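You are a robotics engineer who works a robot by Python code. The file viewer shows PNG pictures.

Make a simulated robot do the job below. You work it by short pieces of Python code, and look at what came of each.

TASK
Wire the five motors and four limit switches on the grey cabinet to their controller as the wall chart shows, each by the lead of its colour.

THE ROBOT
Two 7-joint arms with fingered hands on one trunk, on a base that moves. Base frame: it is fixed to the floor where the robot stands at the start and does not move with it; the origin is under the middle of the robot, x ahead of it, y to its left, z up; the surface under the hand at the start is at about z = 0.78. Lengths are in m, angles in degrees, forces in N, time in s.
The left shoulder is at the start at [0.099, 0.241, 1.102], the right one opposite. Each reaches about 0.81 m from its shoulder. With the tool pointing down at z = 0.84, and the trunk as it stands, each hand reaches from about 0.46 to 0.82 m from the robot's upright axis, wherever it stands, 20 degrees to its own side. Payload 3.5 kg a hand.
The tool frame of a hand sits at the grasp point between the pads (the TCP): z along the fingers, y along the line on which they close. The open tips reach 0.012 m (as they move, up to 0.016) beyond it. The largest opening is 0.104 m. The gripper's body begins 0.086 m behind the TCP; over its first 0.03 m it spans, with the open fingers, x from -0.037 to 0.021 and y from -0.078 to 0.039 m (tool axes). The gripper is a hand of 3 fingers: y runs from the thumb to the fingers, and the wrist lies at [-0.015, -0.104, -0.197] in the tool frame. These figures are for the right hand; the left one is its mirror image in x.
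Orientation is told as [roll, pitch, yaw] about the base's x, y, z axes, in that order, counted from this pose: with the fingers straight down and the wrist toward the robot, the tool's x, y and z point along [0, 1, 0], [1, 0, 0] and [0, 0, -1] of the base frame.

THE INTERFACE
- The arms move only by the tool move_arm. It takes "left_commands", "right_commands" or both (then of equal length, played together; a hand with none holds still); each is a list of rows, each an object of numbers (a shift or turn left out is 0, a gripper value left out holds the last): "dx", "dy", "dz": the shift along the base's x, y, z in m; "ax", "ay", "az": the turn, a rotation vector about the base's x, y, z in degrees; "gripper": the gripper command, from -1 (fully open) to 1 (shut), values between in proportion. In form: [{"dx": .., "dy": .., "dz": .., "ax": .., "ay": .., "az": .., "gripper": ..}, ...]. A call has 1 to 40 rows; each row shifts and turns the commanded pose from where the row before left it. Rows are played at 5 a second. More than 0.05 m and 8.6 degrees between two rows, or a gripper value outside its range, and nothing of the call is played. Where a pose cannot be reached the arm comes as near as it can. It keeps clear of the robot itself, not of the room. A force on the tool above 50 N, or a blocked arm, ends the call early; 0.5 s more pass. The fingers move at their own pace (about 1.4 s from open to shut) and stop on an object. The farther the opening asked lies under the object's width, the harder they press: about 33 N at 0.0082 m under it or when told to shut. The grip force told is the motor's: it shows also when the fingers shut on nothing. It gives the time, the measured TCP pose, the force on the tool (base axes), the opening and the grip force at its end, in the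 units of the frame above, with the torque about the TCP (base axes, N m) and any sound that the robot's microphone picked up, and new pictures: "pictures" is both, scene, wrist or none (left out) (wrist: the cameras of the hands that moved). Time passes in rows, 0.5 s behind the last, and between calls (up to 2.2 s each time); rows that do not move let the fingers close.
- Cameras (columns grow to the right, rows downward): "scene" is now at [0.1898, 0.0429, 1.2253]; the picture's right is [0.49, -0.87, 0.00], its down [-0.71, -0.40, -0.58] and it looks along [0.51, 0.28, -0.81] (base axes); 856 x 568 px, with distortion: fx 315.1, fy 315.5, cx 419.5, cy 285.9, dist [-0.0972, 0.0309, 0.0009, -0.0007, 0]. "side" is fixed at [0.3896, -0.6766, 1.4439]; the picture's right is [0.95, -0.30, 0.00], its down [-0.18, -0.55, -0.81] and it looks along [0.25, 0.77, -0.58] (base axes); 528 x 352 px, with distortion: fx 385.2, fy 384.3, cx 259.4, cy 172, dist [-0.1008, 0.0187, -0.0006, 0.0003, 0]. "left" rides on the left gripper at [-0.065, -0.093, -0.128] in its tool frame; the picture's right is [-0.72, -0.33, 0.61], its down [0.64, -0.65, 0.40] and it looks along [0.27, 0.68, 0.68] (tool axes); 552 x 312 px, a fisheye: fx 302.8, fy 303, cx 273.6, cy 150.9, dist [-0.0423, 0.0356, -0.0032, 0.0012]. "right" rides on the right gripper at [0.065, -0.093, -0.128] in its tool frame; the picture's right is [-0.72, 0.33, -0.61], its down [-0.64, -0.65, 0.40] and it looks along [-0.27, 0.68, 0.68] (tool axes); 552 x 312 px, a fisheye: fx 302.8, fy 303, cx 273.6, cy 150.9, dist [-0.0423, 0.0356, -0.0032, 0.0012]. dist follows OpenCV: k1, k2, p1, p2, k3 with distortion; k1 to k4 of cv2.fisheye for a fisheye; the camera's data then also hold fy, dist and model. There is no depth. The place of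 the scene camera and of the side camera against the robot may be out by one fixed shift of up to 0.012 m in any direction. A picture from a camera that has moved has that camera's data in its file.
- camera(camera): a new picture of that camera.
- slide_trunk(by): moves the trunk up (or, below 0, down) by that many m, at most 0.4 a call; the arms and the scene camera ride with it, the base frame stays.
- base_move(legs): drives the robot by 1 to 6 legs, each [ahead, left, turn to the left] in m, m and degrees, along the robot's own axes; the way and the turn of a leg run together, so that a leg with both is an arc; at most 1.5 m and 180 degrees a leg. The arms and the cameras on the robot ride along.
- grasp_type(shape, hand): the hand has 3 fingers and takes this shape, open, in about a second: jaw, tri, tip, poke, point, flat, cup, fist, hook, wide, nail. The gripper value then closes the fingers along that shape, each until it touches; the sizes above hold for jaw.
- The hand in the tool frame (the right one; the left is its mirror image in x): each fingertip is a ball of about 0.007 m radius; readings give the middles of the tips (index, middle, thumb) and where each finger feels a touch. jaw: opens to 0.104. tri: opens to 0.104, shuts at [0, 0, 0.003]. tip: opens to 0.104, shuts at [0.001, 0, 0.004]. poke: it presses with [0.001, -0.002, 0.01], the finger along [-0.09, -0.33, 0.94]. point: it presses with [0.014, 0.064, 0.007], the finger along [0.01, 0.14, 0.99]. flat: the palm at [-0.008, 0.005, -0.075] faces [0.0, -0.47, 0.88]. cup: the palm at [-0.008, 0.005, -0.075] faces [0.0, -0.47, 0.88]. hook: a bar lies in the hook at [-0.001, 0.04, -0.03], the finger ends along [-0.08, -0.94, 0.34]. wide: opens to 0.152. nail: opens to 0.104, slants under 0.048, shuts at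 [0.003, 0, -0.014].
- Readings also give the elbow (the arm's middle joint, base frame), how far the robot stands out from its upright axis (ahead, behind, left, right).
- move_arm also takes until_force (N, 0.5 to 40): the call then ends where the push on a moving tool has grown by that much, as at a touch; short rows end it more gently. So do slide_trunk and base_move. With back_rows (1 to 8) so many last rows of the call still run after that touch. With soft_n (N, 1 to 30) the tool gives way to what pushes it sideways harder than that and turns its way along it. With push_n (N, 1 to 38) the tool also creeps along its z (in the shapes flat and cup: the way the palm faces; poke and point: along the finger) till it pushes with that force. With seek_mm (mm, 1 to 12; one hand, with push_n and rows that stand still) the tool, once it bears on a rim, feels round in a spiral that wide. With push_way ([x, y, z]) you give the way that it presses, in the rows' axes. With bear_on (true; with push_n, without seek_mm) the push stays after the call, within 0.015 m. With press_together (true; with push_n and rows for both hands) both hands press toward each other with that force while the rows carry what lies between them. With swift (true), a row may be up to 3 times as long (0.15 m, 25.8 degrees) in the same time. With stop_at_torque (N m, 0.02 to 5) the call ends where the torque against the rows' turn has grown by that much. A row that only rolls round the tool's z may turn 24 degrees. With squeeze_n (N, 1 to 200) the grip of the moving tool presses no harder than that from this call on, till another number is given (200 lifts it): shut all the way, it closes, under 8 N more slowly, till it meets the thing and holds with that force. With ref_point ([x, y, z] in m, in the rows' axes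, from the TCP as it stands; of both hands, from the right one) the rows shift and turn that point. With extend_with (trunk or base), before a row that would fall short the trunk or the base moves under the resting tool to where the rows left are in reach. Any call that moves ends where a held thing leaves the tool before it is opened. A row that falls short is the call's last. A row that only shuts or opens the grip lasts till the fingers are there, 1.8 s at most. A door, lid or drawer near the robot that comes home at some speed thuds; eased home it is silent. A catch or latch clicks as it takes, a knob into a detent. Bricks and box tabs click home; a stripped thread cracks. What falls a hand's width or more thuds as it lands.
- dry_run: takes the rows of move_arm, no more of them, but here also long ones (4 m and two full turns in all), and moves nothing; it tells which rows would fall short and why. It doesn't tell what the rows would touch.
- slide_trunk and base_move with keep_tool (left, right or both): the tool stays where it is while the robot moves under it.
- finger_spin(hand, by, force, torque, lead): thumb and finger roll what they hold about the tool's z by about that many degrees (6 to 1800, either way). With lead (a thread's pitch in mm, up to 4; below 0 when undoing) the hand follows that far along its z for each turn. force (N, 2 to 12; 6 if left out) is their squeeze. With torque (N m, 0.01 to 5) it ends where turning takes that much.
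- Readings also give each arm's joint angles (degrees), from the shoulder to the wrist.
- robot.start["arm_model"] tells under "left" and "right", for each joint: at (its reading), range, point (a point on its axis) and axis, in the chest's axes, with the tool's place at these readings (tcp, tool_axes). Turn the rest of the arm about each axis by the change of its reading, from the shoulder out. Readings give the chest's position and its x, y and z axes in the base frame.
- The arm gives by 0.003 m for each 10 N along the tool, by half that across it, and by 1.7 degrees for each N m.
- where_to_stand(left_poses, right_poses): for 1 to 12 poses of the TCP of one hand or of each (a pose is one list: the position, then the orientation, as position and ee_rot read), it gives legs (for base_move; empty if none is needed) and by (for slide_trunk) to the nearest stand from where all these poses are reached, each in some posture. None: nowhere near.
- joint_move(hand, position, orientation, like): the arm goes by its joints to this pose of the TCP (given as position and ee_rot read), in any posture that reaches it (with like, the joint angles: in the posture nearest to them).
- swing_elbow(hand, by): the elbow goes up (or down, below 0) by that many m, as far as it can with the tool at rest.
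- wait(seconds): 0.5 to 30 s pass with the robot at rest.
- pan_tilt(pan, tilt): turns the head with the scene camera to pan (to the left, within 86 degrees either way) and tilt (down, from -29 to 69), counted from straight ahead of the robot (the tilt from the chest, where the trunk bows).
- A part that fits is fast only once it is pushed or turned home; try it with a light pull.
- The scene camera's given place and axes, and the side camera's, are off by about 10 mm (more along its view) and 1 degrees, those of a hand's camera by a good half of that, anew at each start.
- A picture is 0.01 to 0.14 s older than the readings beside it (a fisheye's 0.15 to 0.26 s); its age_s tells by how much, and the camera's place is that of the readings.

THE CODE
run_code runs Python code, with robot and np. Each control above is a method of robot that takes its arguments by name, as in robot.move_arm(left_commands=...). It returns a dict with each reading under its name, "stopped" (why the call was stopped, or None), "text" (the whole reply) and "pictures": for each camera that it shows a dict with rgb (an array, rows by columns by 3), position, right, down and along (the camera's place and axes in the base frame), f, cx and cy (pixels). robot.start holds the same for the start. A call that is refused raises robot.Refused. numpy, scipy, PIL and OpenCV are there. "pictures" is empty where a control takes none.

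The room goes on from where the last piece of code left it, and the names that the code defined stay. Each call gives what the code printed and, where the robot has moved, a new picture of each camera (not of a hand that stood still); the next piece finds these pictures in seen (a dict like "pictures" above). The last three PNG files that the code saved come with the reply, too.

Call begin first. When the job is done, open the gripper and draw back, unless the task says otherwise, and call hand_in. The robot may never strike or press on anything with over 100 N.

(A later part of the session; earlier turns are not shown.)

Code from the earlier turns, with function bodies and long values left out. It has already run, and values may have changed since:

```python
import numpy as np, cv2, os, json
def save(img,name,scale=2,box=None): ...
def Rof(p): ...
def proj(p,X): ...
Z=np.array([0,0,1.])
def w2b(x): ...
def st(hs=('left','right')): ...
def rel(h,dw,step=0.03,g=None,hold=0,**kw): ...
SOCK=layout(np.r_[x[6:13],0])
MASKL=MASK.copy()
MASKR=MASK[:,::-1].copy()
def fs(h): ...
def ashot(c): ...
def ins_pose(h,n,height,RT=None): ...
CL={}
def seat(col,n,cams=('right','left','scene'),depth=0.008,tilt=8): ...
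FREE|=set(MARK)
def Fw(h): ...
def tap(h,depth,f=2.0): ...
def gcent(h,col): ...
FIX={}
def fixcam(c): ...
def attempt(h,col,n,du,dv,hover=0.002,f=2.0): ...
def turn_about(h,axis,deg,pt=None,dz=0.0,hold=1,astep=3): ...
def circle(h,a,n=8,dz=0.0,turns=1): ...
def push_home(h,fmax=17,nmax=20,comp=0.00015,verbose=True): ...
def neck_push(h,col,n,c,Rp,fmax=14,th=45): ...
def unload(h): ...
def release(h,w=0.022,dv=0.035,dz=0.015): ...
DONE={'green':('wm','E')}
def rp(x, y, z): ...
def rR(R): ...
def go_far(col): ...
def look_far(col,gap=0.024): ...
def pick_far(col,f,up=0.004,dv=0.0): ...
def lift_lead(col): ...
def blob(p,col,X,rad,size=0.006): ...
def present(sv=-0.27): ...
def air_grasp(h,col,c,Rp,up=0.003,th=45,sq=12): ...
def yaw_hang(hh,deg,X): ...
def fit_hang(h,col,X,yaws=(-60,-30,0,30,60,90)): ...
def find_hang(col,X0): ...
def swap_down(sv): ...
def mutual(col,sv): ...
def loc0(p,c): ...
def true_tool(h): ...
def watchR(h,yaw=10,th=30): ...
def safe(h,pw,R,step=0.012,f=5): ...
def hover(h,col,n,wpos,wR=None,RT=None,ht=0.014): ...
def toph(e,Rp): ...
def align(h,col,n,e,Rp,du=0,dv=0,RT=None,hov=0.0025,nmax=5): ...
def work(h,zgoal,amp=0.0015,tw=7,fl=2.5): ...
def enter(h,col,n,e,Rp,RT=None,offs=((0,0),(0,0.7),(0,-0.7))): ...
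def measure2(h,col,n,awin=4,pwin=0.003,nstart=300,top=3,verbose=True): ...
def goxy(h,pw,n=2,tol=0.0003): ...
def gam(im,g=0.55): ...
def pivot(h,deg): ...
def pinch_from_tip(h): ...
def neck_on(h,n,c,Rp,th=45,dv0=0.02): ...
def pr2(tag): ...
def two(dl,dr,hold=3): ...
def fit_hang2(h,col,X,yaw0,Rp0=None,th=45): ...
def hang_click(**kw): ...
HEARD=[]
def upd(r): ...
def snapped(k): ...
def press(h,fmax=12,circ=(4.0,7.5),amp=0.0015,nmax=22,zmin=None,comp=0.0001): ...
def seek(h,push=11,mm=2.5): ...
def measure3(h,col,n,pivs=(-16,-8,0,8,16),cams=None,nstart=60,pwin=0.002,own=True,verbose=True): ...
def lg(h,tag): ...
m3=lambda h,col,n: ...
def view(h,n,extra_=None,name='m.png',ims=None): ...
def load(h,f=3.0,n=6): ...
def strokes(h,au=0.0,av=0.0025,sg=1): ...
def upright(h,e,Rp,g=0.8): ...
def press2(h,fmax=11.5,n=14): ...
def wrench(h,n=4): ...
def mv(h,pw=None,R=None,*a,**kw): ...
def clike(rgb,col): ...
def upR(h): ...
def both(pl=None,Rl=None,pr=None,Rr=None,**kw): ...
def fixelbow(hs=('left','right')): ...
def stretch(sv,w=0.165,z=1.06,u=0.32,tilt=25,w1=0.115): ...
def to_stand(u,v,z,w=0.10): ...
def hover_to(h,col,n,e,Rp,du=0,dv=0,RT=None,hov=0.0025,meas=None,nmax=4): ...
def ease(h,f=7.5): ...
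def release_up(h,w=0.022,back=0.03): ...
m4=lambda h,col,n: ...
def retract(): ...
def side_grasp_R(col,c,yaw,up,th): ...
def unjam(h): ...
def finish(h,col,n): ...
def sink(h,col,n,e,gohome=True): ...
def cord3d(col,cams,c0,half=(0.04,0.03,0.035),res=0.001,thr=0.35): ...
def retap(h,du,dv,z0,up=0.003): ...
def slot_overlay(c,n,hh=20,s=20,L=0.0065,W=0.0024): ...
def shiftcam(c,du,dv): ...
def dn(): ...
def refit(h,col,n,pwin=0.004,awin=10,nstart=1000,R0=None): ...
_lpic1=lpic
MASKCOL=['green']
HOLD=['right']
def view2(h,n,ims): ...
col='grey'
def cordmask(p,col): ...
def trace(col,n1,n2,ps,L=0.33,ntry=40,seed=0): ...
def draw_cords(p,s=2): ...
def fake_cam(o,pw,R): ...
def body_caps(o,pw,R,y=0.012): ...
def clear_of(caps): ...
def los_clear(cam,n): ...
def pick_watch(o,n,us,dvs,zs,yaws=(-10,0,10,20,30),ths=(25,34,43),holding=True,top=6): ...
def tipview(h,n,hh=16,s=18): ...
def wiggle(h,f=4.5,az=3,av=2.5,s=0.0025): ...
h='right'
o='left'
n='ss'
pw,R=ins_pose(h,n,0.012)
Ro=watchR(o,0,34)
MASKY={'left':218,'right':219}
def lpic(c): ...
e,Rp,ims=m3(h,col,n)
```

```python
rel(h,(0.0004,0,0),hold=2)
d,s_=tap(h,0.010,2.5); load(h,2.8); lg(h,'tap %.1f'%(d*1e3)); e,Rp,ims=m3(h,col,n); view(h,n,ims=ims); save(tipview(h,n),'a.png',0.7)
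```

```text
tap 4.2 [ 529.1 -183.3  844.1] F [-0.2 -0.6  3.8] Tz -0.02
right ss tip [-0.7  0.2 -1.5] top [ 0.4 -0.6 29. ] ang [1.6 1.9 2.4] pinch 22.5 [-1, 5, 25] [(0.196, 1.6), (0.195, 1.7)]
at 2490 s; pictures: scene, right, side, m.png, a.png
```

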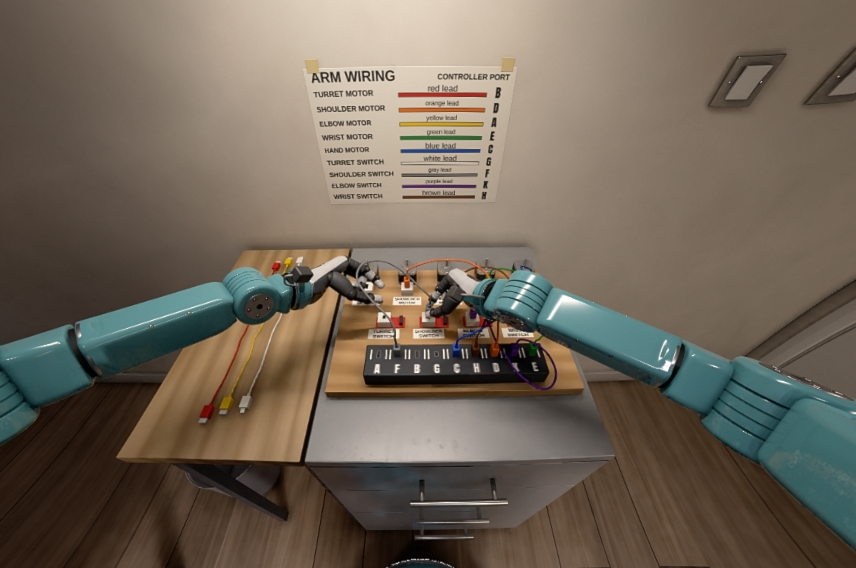

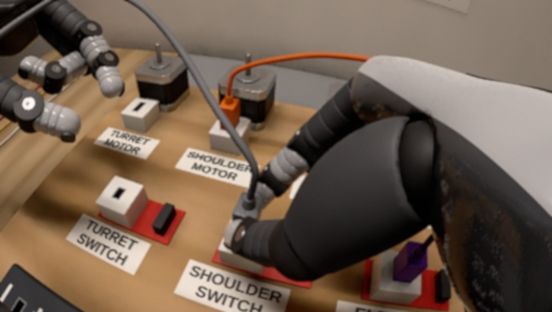

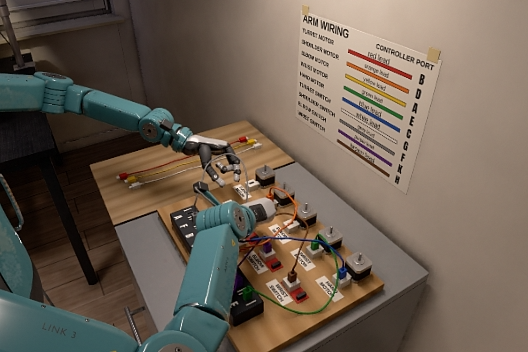

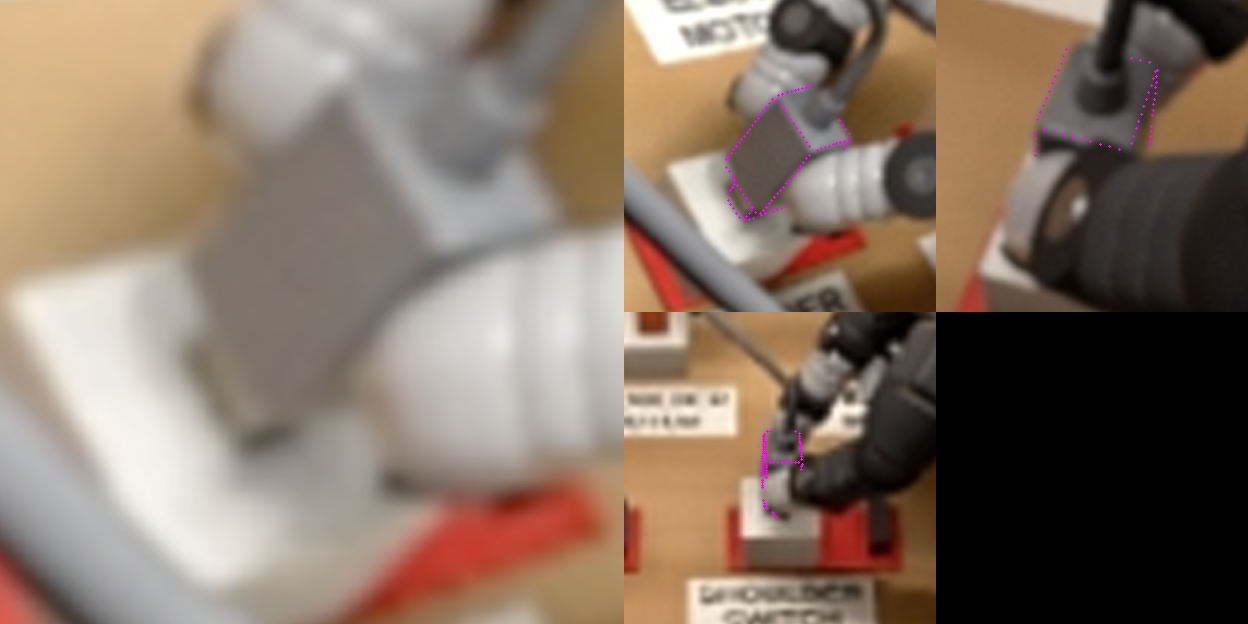

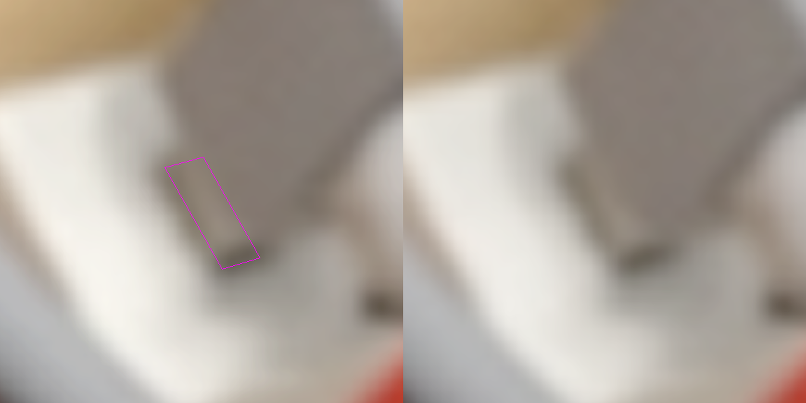

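```python
k=len(HEARD); wiggle(h,4,az=0); e,Rp,ims=m4(h,col,n)
if e[2]>-0.0045: wiggle(h,5.5,az=4); e,Rp,ims=m4(h,col,n)
if e[2]<-0.003: sn=snapped(k) or press2(h,fmax=12.5); print(sn); e,Rp,ims=m4(h,col,n)
view(h,n,ims=ims); fs(h)
```

```text
strokes [[0.7, -1.1, 6.2], [0.5, 0.1, 4.8], [-0.1, -0.8, 6.3]]
[[1.3, -0.6, 5.9]]
wiggle [ 528.4 -183.   844.4] F [-0.1 -0.8  6.3] Tz -0.03
right ss tip [-0.2  0.2 -1.6] top [ 0.1 -0.8 28.9] ang [1.9 0.6 1.7] pinch 22.8 [-1, 5, 25] [(0.196, 1.9), (0.193, 1.9)]
strokes [[0.7, -1.1, 6.0], [0.7, 0.2, 4.2], [0.6, -1.0, 6.1]]
[[0.5, -0.5, 4.4], [-0.2, -0.8, 5.6]]
wiggle [ 527.5 -183.5  843.6] F [ 0.6 -1.   6.1] Tz 0.00
right ss tip [ 0.1  0.3 -1.8] top [-0.  -2.4 28.6] ang [ 5.  -0.2  0.6] pinch 21.3 [-1, 6, 27] [(0.172, 5.0), (0.171, 5.0)]
right p [ 0.5275 -0.1835  0.8436] F [ 0.6 -1.   6.1] gap 0.0065 grip 12.2 tips [0.0007, 0.0096, 0.0042] [0.0006, -0.0148, 0.0026] touch [[0.0004, 0.005, 0.0039], None, [0.0014, -0.0102, 0.0027]]
at 2507 s; pictures: scene, side, m.png
```

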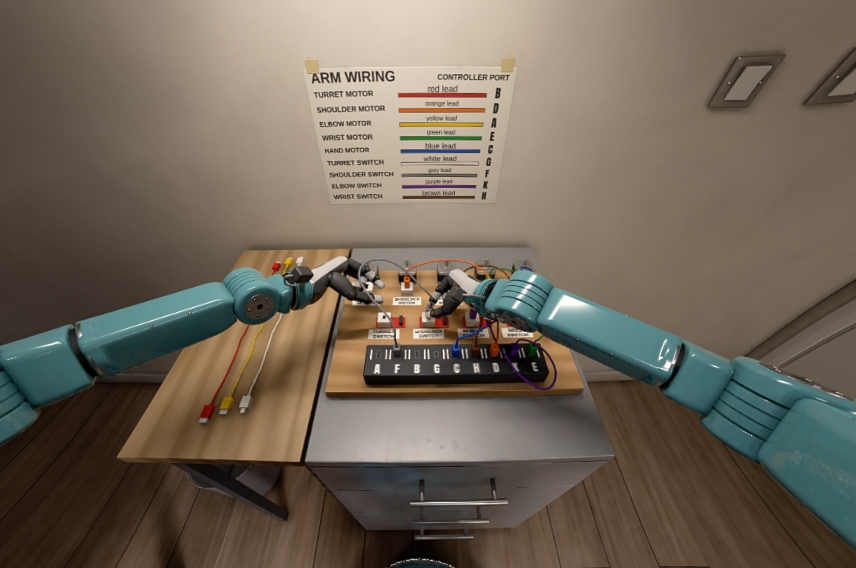

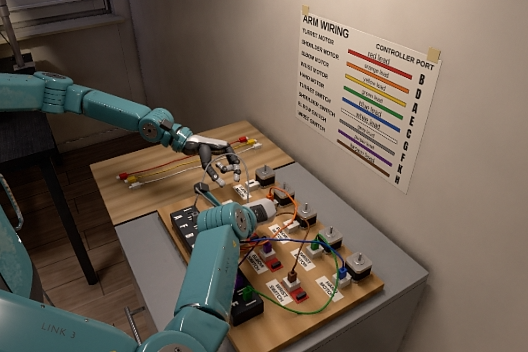

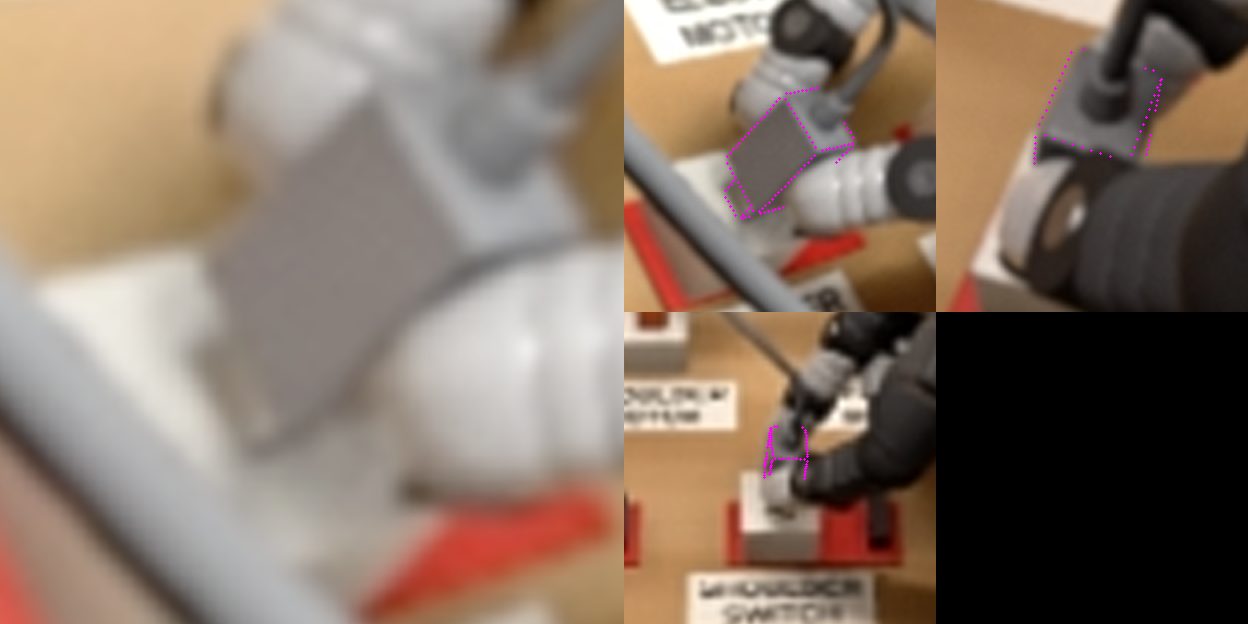

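```python
ease(h,4.2); rel(h,(0,0.003,0),step=0.001,hold=3); lg(h,'up'); load(h,4,3); e,Rp,ims=m3(h,col,n); a=tipview(h,n)
rel(h,(0,0.002,0),step=0.001,hold=3); lg(h,'up'); load(h,4,3); e,Rp,ims=m3(h,col,n)
view(h,n,ims=ims); save(np.vstack([a,tipview(h,n)]),'a.png',0.7)
```

```text
up [ 528.4 -181.5  844.6] F [-0.1 -0.9  3.2] Tz -0.01
right ss tip [-0.5  0.7 -1.5] top [-0.4  1.1 29. ] ang [-0.7  0.1  2. ] pinch 22.3 [-1, 5, 26] [(0.211, -0.7), (0.21, -0.3)]
up [ 528.2 -179.5  843.6] F [ 0.8 -1.4  5. ] Tz -0.02
right ss tip [-0.9  1.2 -1.6] top [-0.4  3.3 28.9] ang [-3.8  1.   1.5] pinch 20.5 [-1, 5, 27] [(0.188, -3.8), (0.188, -3.9)]
at 2512 s; pictures: scene, right, side, m.png, a.png
```

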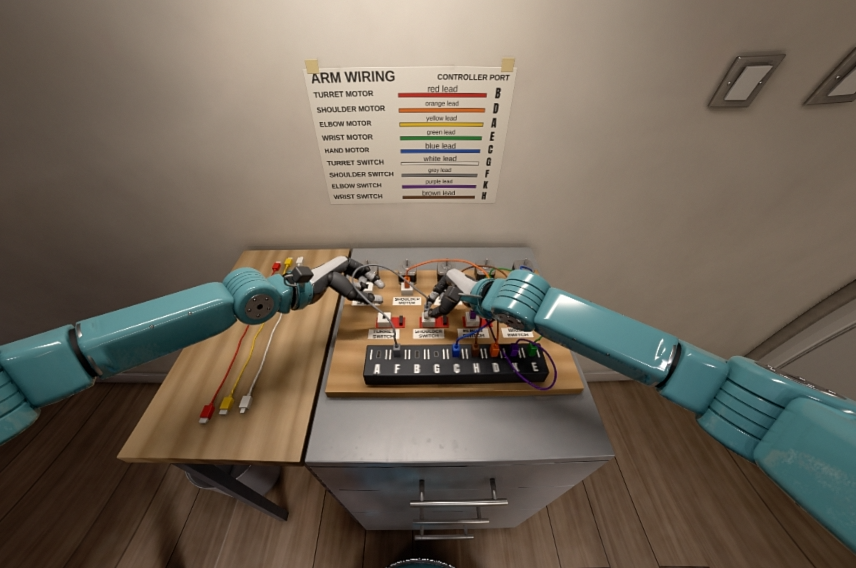

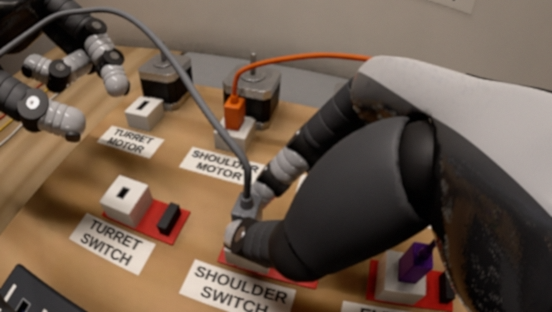

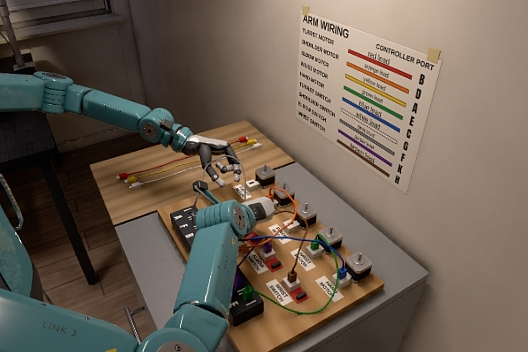

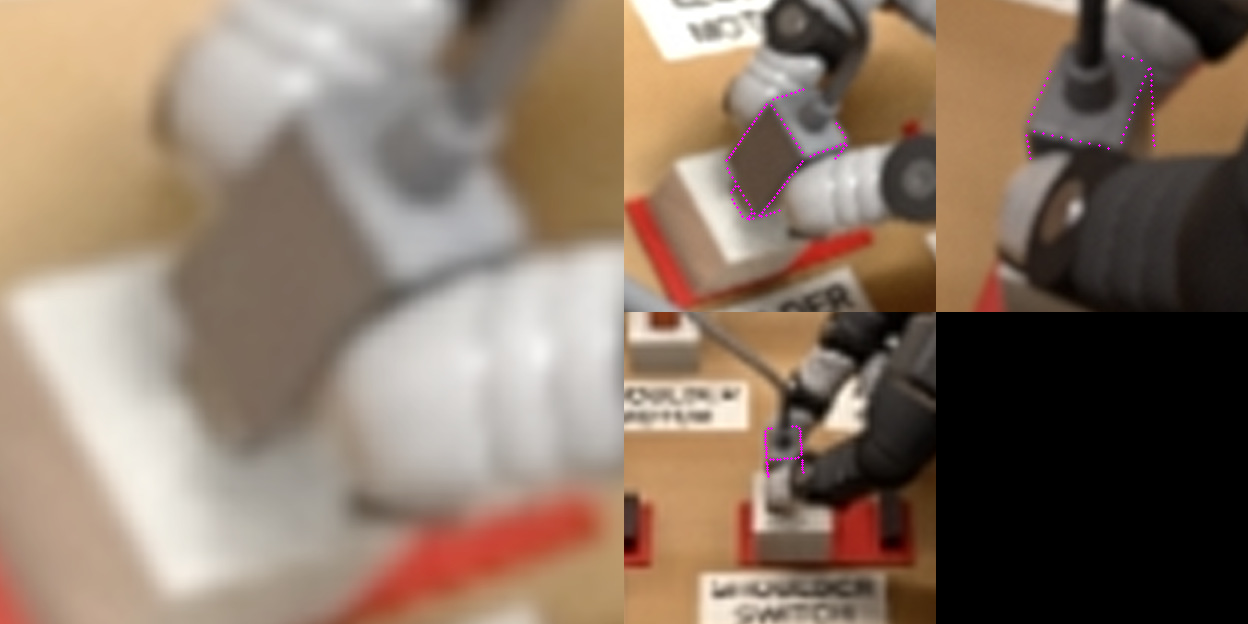

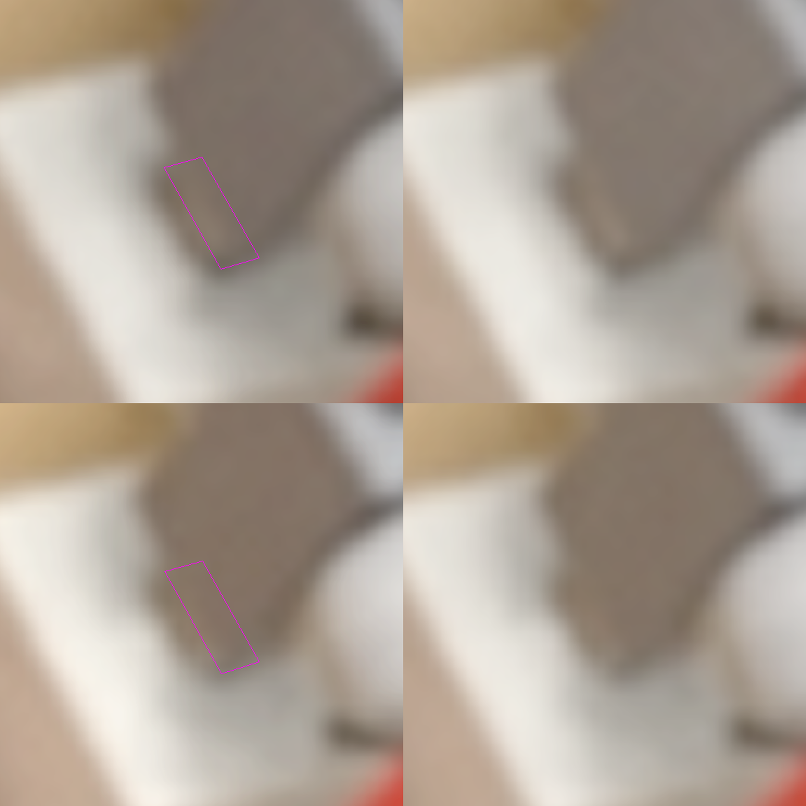

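```python
def imshift(a,b,uv,hh=45):
    x,y=int(uv[0]),int(uv[1]); 
    ga=cv2.cvtColor(a,cv2.COLOR_RGB2GRAY).astype(np.float32); gb=cv2.cvtColor(b,cv2.COLOR_RGB2GRAY).astype(np.float32)
    pts=cv2.goodFeaturesToTrack(ga,200,0.02,6,mask=FMASK)
    q,stt,err=cv2.calcOpticalFlowPyrLK(ga.astype(np.uint8),np.clip(gb*ga.mean()/gb.mean(),0,255).astype(np.uint8),pts,None,winSize=(15,15),maxLevel=1)
    d=(q-pts)[stt[:,0]==1,0]; w_=np.linalg.norm(pts[stt[:,0]==1,0]-uv,axis=1)<130
    return np.median(d[w_],0),int(w_.sum())
def _lpic1(c):
    global FMASK
    p=ashot(c)
    if c in FIX and np.linalg.norm(FIX[c][0]-p['position'])<0.005 and np.abs(FIX[c][1]-Rof(p)).max()<0.015:
        q0=FIX[c][2]; q=dict(p); q.update({k:q0[k] for k in('position','right','down','along')})
        if c!='scene':
            S=w2b(SOCK[n]); uv=proj(q,S)[0]; FMASK=((MASKR if c=='right' else MASKL)==0).astype(np.uint8); FMASK[:max(0,int(uv[1])-110)]=0
            # keep off the working hand
            x=int(uv[0]); 
            if c=='left': FMASK[:int(uv[1])+12,x-5:]=0
            else: FMASK[:int(uv[1])+12,:x+5]=0
            d,m=imshift(q0['rgb'],p['rgb'],uv); CL['shift']=(d.round(2),m)
            if np.abs(d).max()>0.12:
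                J=np.array([(proj(dict(q,position=q['position']+a*1e-3),S)[0]-uv) for a in(q['right'],q['down'])]).T; t=np.linalg.solve(J,d)
                q['position']=q['position']+(t[0]*q['right']+t[1]*q['down'])*1e-3
        return p,q,-1
    q,x,k=loc0(p,c); return p,q,k
a=tipview(h,n); print(CL['shift']); e,Rp,ims=m3(h,col,n)
rel(h,(0,0,0.004),step=0.002,hold=1); rel(h,(0,-0.002,0.002),step=0.002,hold=3); upd(robot.wait(seconds=0.5))
e,Rp,ims=m3(h,col,n); print(CL['shift']); e2,Rp2,ims2=refit(h,col,n,pwin=0.002,nstart=400)
view(h,n,ims=ims); save(np.vstack([a,tipview(h,n)]),'a.png',0.7)
```

```text
(array([-0.41,  0.01], dtype=float32), 83)
right ss tip [-0.8  1.2 -1.3] top [-0.6  3.3 29.1] ang [-3.9  0.4  1.4] pinch 20.3 [-1, 5, 27] [(0.185, -3.9), (0.185, -3.7)]
right ss tip [-0.4  2.9  2. ] top [-0.6  2.4 32.5] ang [ 1.  -0.5  4.4] pinch 22.5 [-1, 5, 27] [(0.201, 1.0), (0.197, 1.0)]
(array([-0.08,  0.01], dtype=float32), 83)
refit tip [-0.2  2.5  1.4] ang [ 0.9 -0.5  5.4] pinch 24.3 [0.235, 0.235, 0.231, 0.23]
at 2515 s; pictures: scene, right, side, m.png, a.png
```

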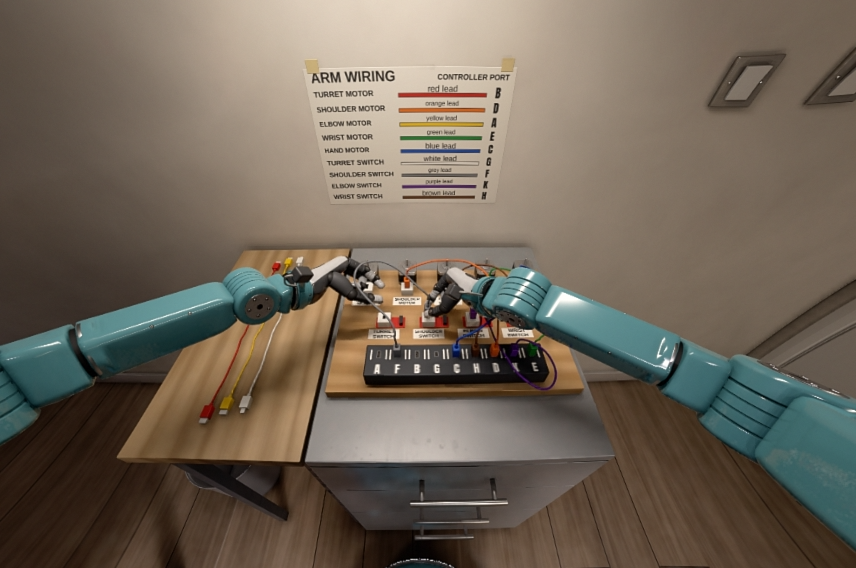

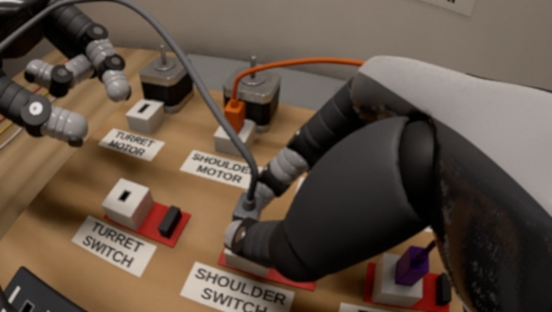

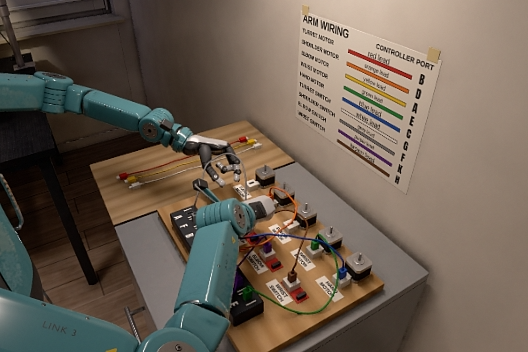

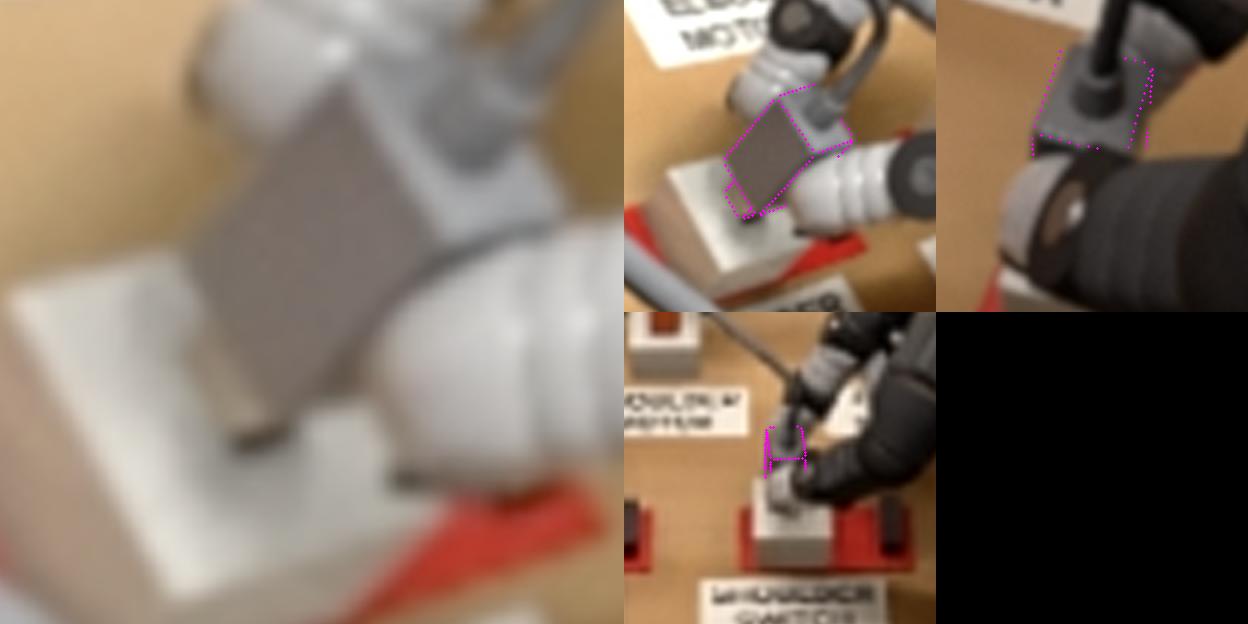

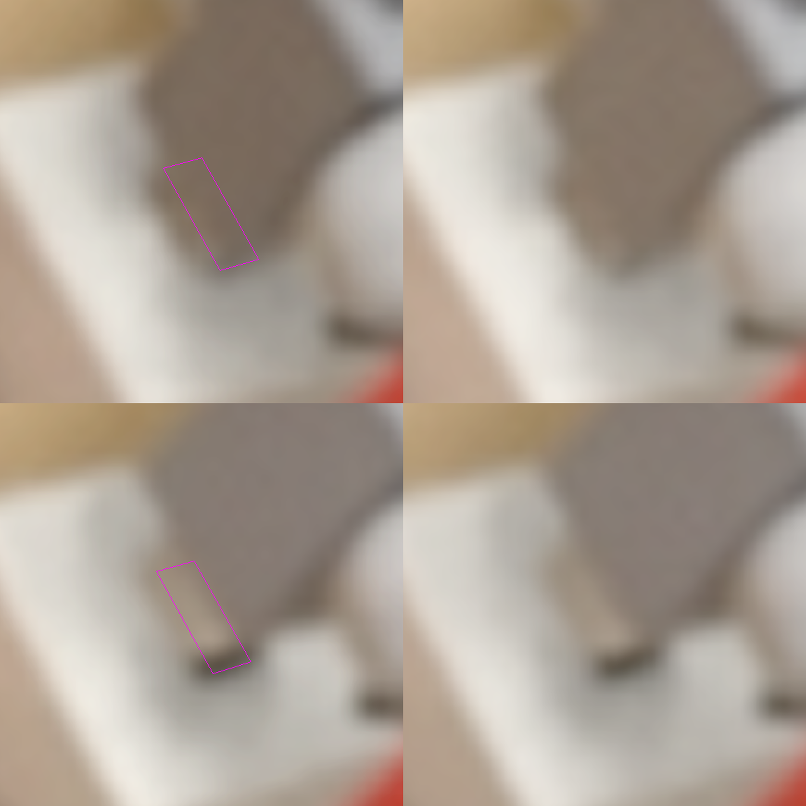

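```python
turn_about(h,Z,-4,hold=1); rel(h,(0,-0.0026,0),step=0.001,hold=3); upd(robot.wait(seconds=0.5))
e,Rp,ims=m3(h,col,n); e2,Rp2,ims2=refit(h,col,n,pwin=0.002,nstart=400); a=tipview(h,n)
if np.abs(e[1])>0.0005: rel(h,(0,-e[1]*0.8,0),hold=3)
d,s_=tap(h,0.010,2.5); load(h,2.8); lg(h,'tap %.1f'%(d*1e3)); e,Rp,ims=m3(h,col,n); view(h,n,ims=ims); save(np.vstack([a,tipview(h,n)]),'a.png',0.7)
```

```text
right ss tip [-0.9  0.1  2. ] top [-1.6 -0.7 32.4] ang [ 1.5 -1.3 -0.3] pinch 24.4 [-1, 6, 26] [(0.198, 1.5), (0.19, 1.2)]
refit tip [-1.4 -0.5  1.3] ang [1.1 0.3 2.1] pinch 24.5 [0.235, 0.234, 0.232, 0.232]
tap 6.7 [ 528.2 -182.1  842. ] F [ 0.3 -0.6  4. ] Tz 0.05
right ss tip [-0.8 -1.7 -3. ] top [-0.6 -0.2 27.5] ang [-2.9  0.3 -0.6] pinch 22.0 [-1, 5, 24] [(0.2, -2.9), (0.197, -3.1)]
at 2521 s; pictures: scene, right, side, m.png, a.png
```

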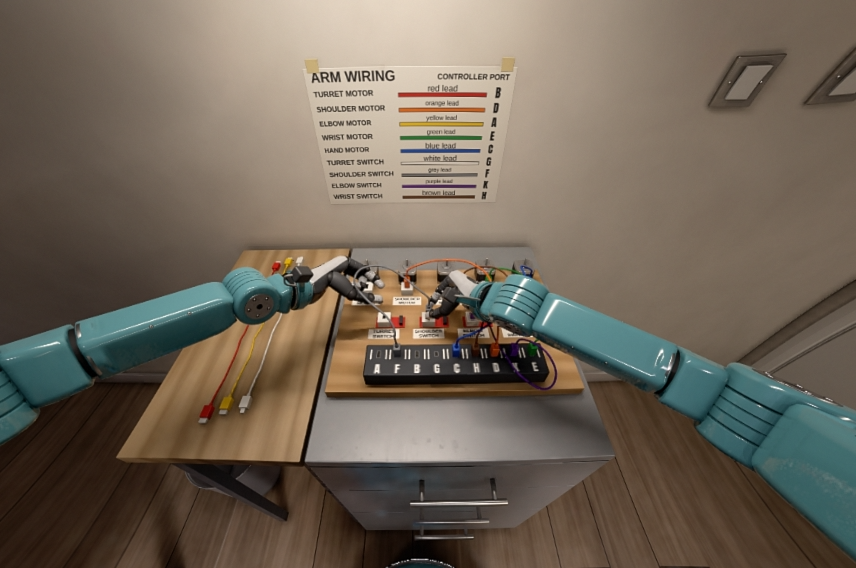

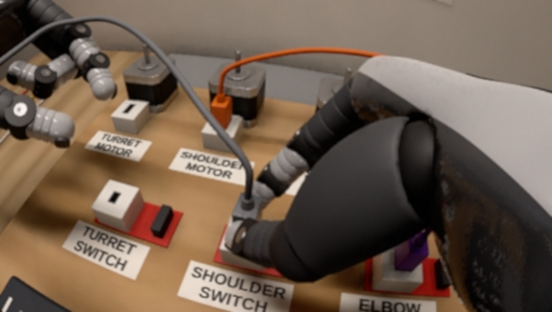

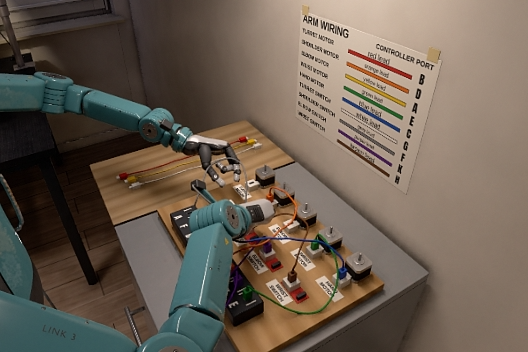

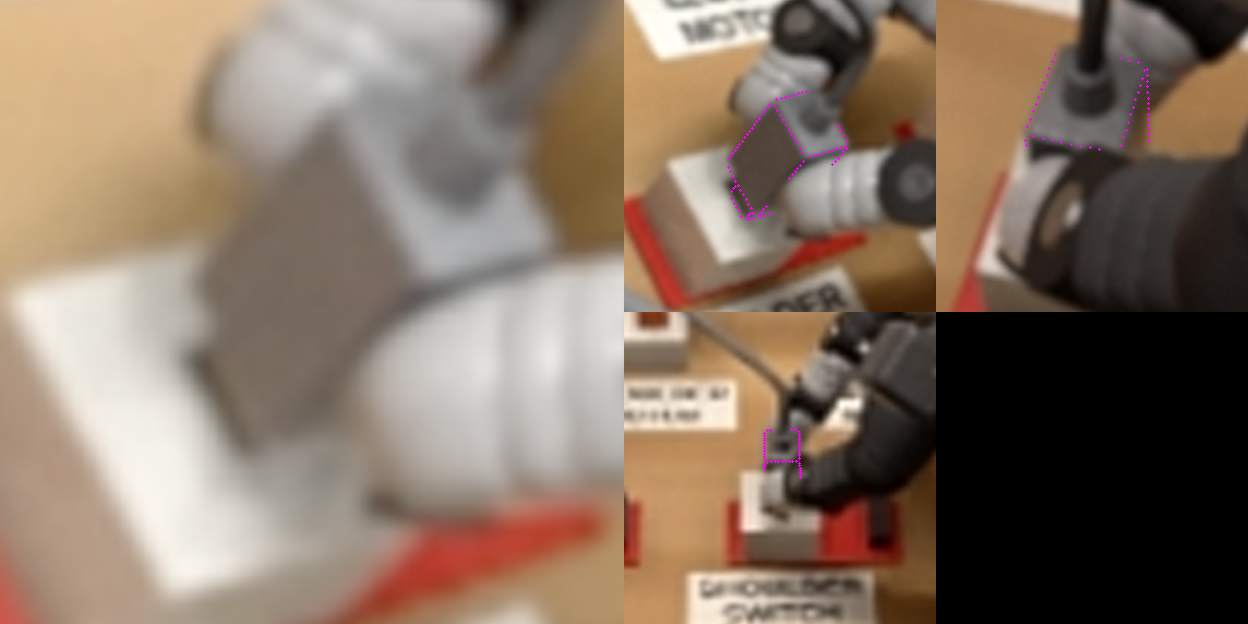

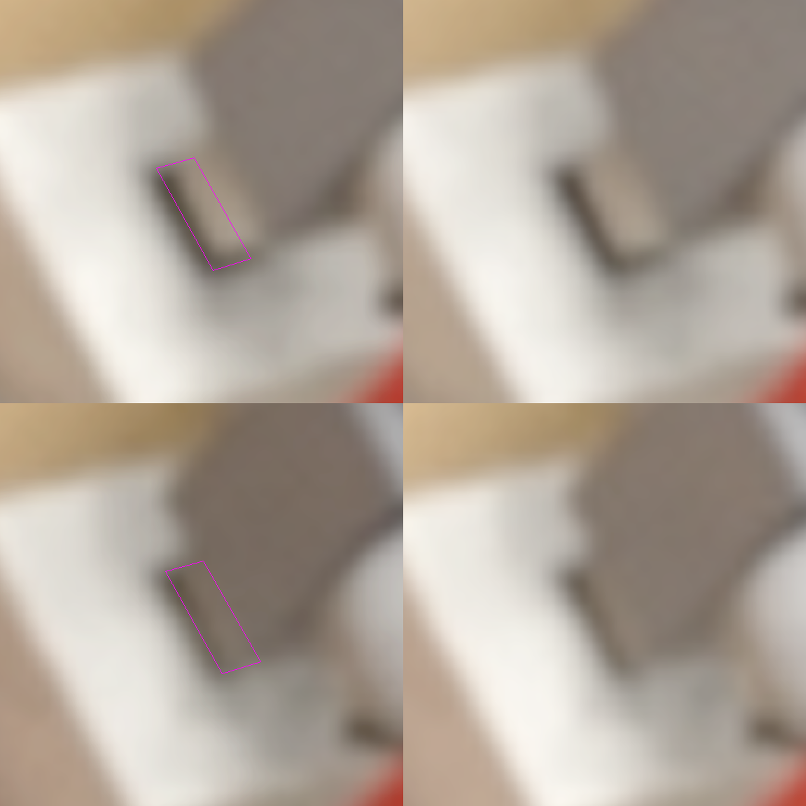

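```python
k=len(HEARD); rel(h,(0,-0.001,0),hold=3); wiggle(h,4.5,az=0,s=0.002); e,Rp,ims=m4(h,col,n)
if e[2]>-0.0045: wiggle(h,5.5,az=4,s=0.002); e,Rp,ims=m4(h,col,n)
if e[2]<-0.004: sn=snapped(k) or press2(h,fmax=12.5); print(sn); e,Rp,ims=m4(h,col,n)
view(h,n,ims=ims); fs(h)
```

```text
strokes [[0.1, -1.5, 5.0], [0.9, 0.1, 4.0], [-0.4, -0.6, 3.4]]
[[1.3, -0.8, 4.4]]
wiggle [ 529.2 -182.3  840.9] F [-1.2 -1.1  5.9] Tz -0.01
right ss tip [-0.1 -0.1 -4.5] top [ 0.  -0.5 26. ] ang [ 0.8  0.2 -2.2] pinch 20.6 [-1, 5, 26] [(0.216, 0.8), (0.215, 0.7)]
  >> heard: snap
press [(0.4, 6.6), (0.7, 7.8), (1.2, 8.9), (0.8, 9.1), (1.3, 10.3), (1.0, 11.2), (1.5, 11.6), (5.0, 9.7)] [1.5 0.3 9.2]
True
right ss tip [ 0.2 -0.4 -8.8] top [-0.4 -0.5 21.7] ang [ 0.1 -1.  -1.6] pinch 21.1 [-1, 5, 25] [(0.248, 0.1), (0.248, 0.1)]
right p [ 0.5283 -0.183   0.8358] F [1.5 0.3 9.2] gap 0.0065 grip 11.8 tips [0.0012, 0.0088, 0.0046] [0.0013, -0.0147, 0.0028] touch [[0.0018, 0.0051, 0.0035], None, [0.0006, -0.0101, 0.0034]]
at 2539 s; pictures: scene, right, side, m.png
```

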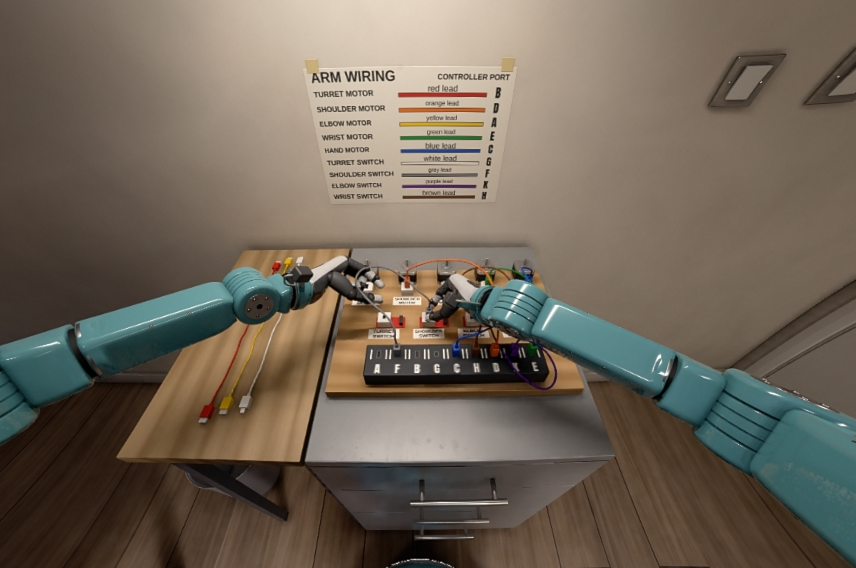

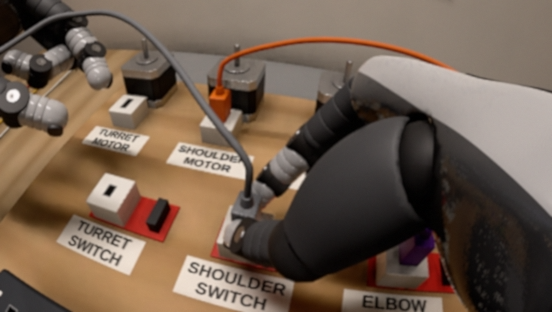

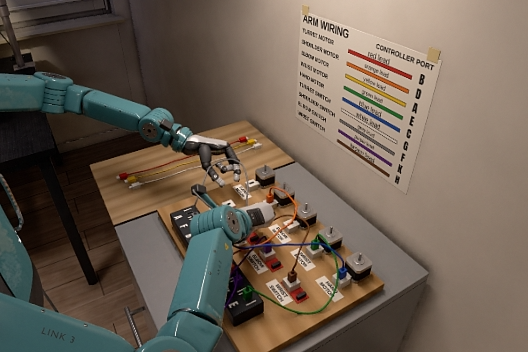

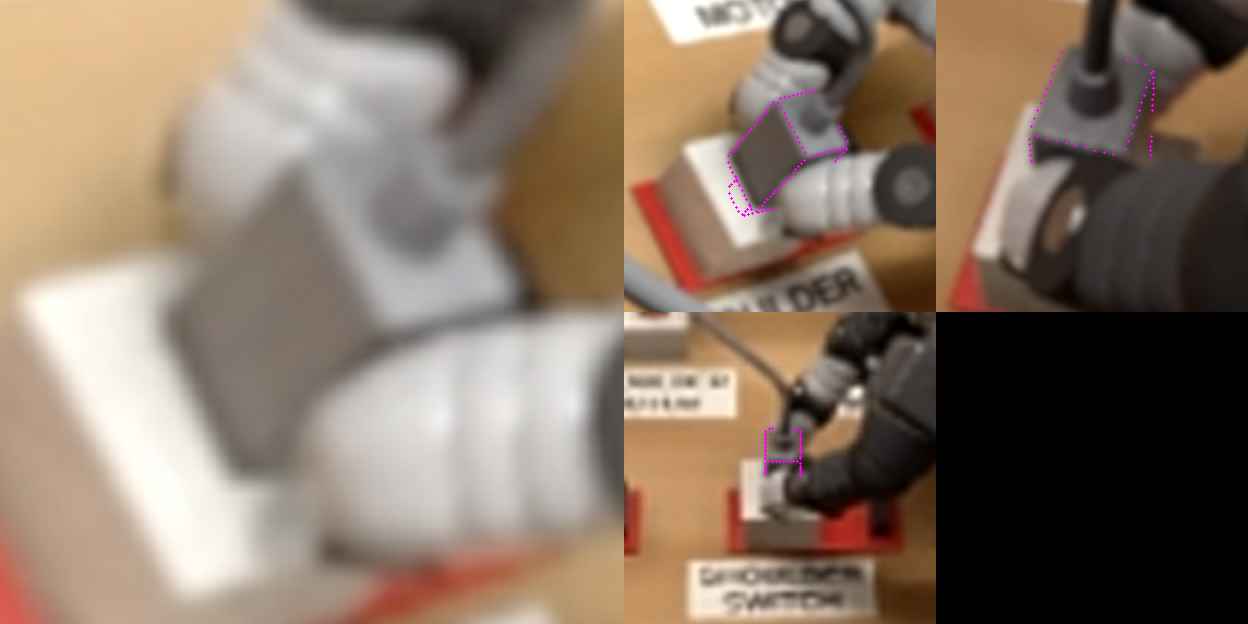

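```python
release_up(h); FREE.discard('ss'); HOLD[:]=[]; DONE['grey']=('ss','F')
c,Rp,ims=seat(col,'ss'); save(np.hstack(ims),'m.png',1)
r=rel('left',(0,0.07,0.02),step=0.012,until_force=3); print(r['stopped']); r=rel('right',(0,-0.01,0.06),step=0.012,until_force=3); print(r['stopped'])
retract(); st()
```

```text
grey ss top mm [-0.8 -0.8 22.2] ang [ 1.2 -3.5 -1.2] score [0.319, 0.318, 0.318]
None
None
left w [0.4393 0.0054 1.0892] rot [-45.2, -0.2, 13.2] F [-0.6  0.5 -0.3] gap 0.0235 grip 0.0 q [93, 70, -75, 123, 82, -44, 73] elb [0.15 0.36 1.17]
right w [ 0.4206 -0.3522  1.09  ] rot [45.0, 0.1, 13.0] F [-0.1 -0.3  0.6] gap 0.0244 grip 0.1 q [68, 74, -46, 124, 87, -51, 64] elb [ 0.11 -0.68  1.14]
stand [-0.0609 -0.1527 -0.0276  1.18  ] t 2567.9
at 2568 s; pictures: scene, right, left, side, m.png
```

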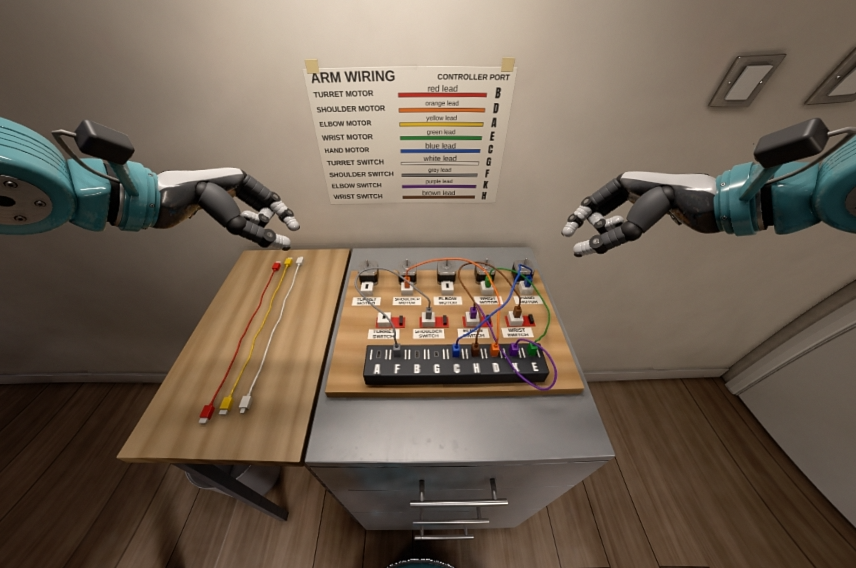

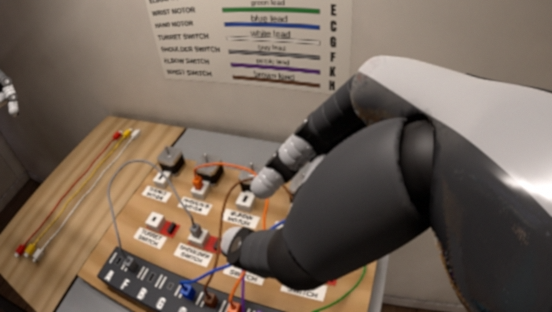

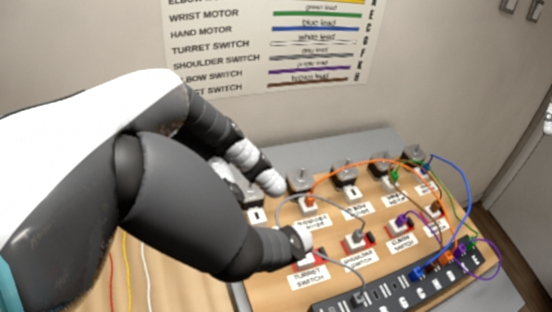

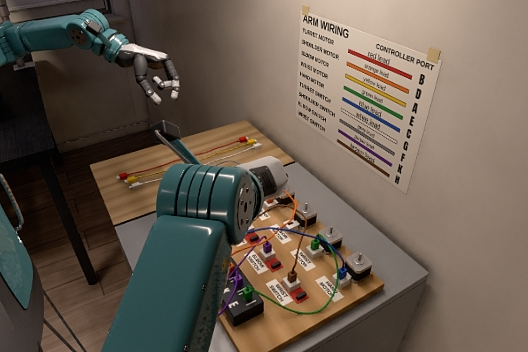

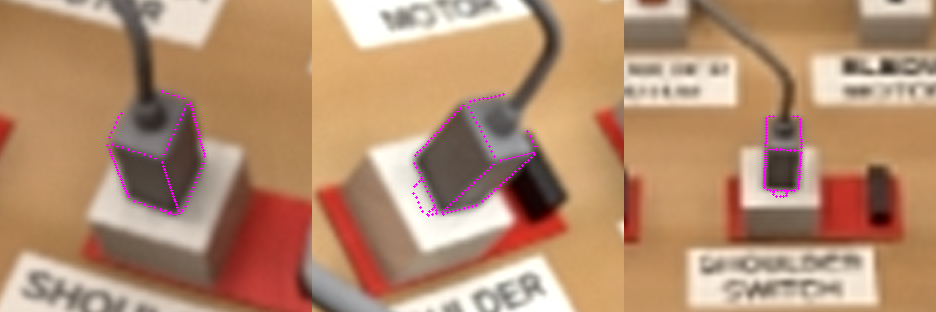

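```python
col='white'; go_far(col); f=look_far(col,0.021); print(f)
```

```text
left w [0.6021 0.1544 0.9911] rot [45.4, -0.2, -76.9] F [0.4 0.1 0.4] gap 0.0235 grip 0.1 q [53, 87, -33, 115, 91, -42, -58] elb [0.26 0.44 1.1 ]
right w [ 0.2014 -0.4305  1.0544] rot [44.9, 0.2, -6.7] F [ 0.6 -0.5  0.1] gap 0.0244 grip 0.0 q [75, 117, -54, 133, 136, -41, 22] elb [-0.22 -0.51  1.18]
stand [ -0.0479  -0.0207 -20.4276   1.1111] t 2581.1
!! off by [0.0032 0.0024 0.0012] 0.1
[ 0.3355  0.7511  0.154  -0.648 ] [ 0.2838  0.7505  0.1528 -0.5654]
left w [0.7522 0.1564 0.8362] rot [45.1, 0.0, -76.7] F [ 0.1  0.8 -0.6] gap 0.0232 grip 0.0 q [57, 52, -33, 67, 90, -46, -97] elb [0.35 0.33 0.98]
stand [ -0.0479  -0.0207 -20.4276   1.1079] t 2585.1
[ 0.3097  0.7508  0.1534 -0.6067]
at 2585 s; pictures: scene, right, left, side, a.png
```

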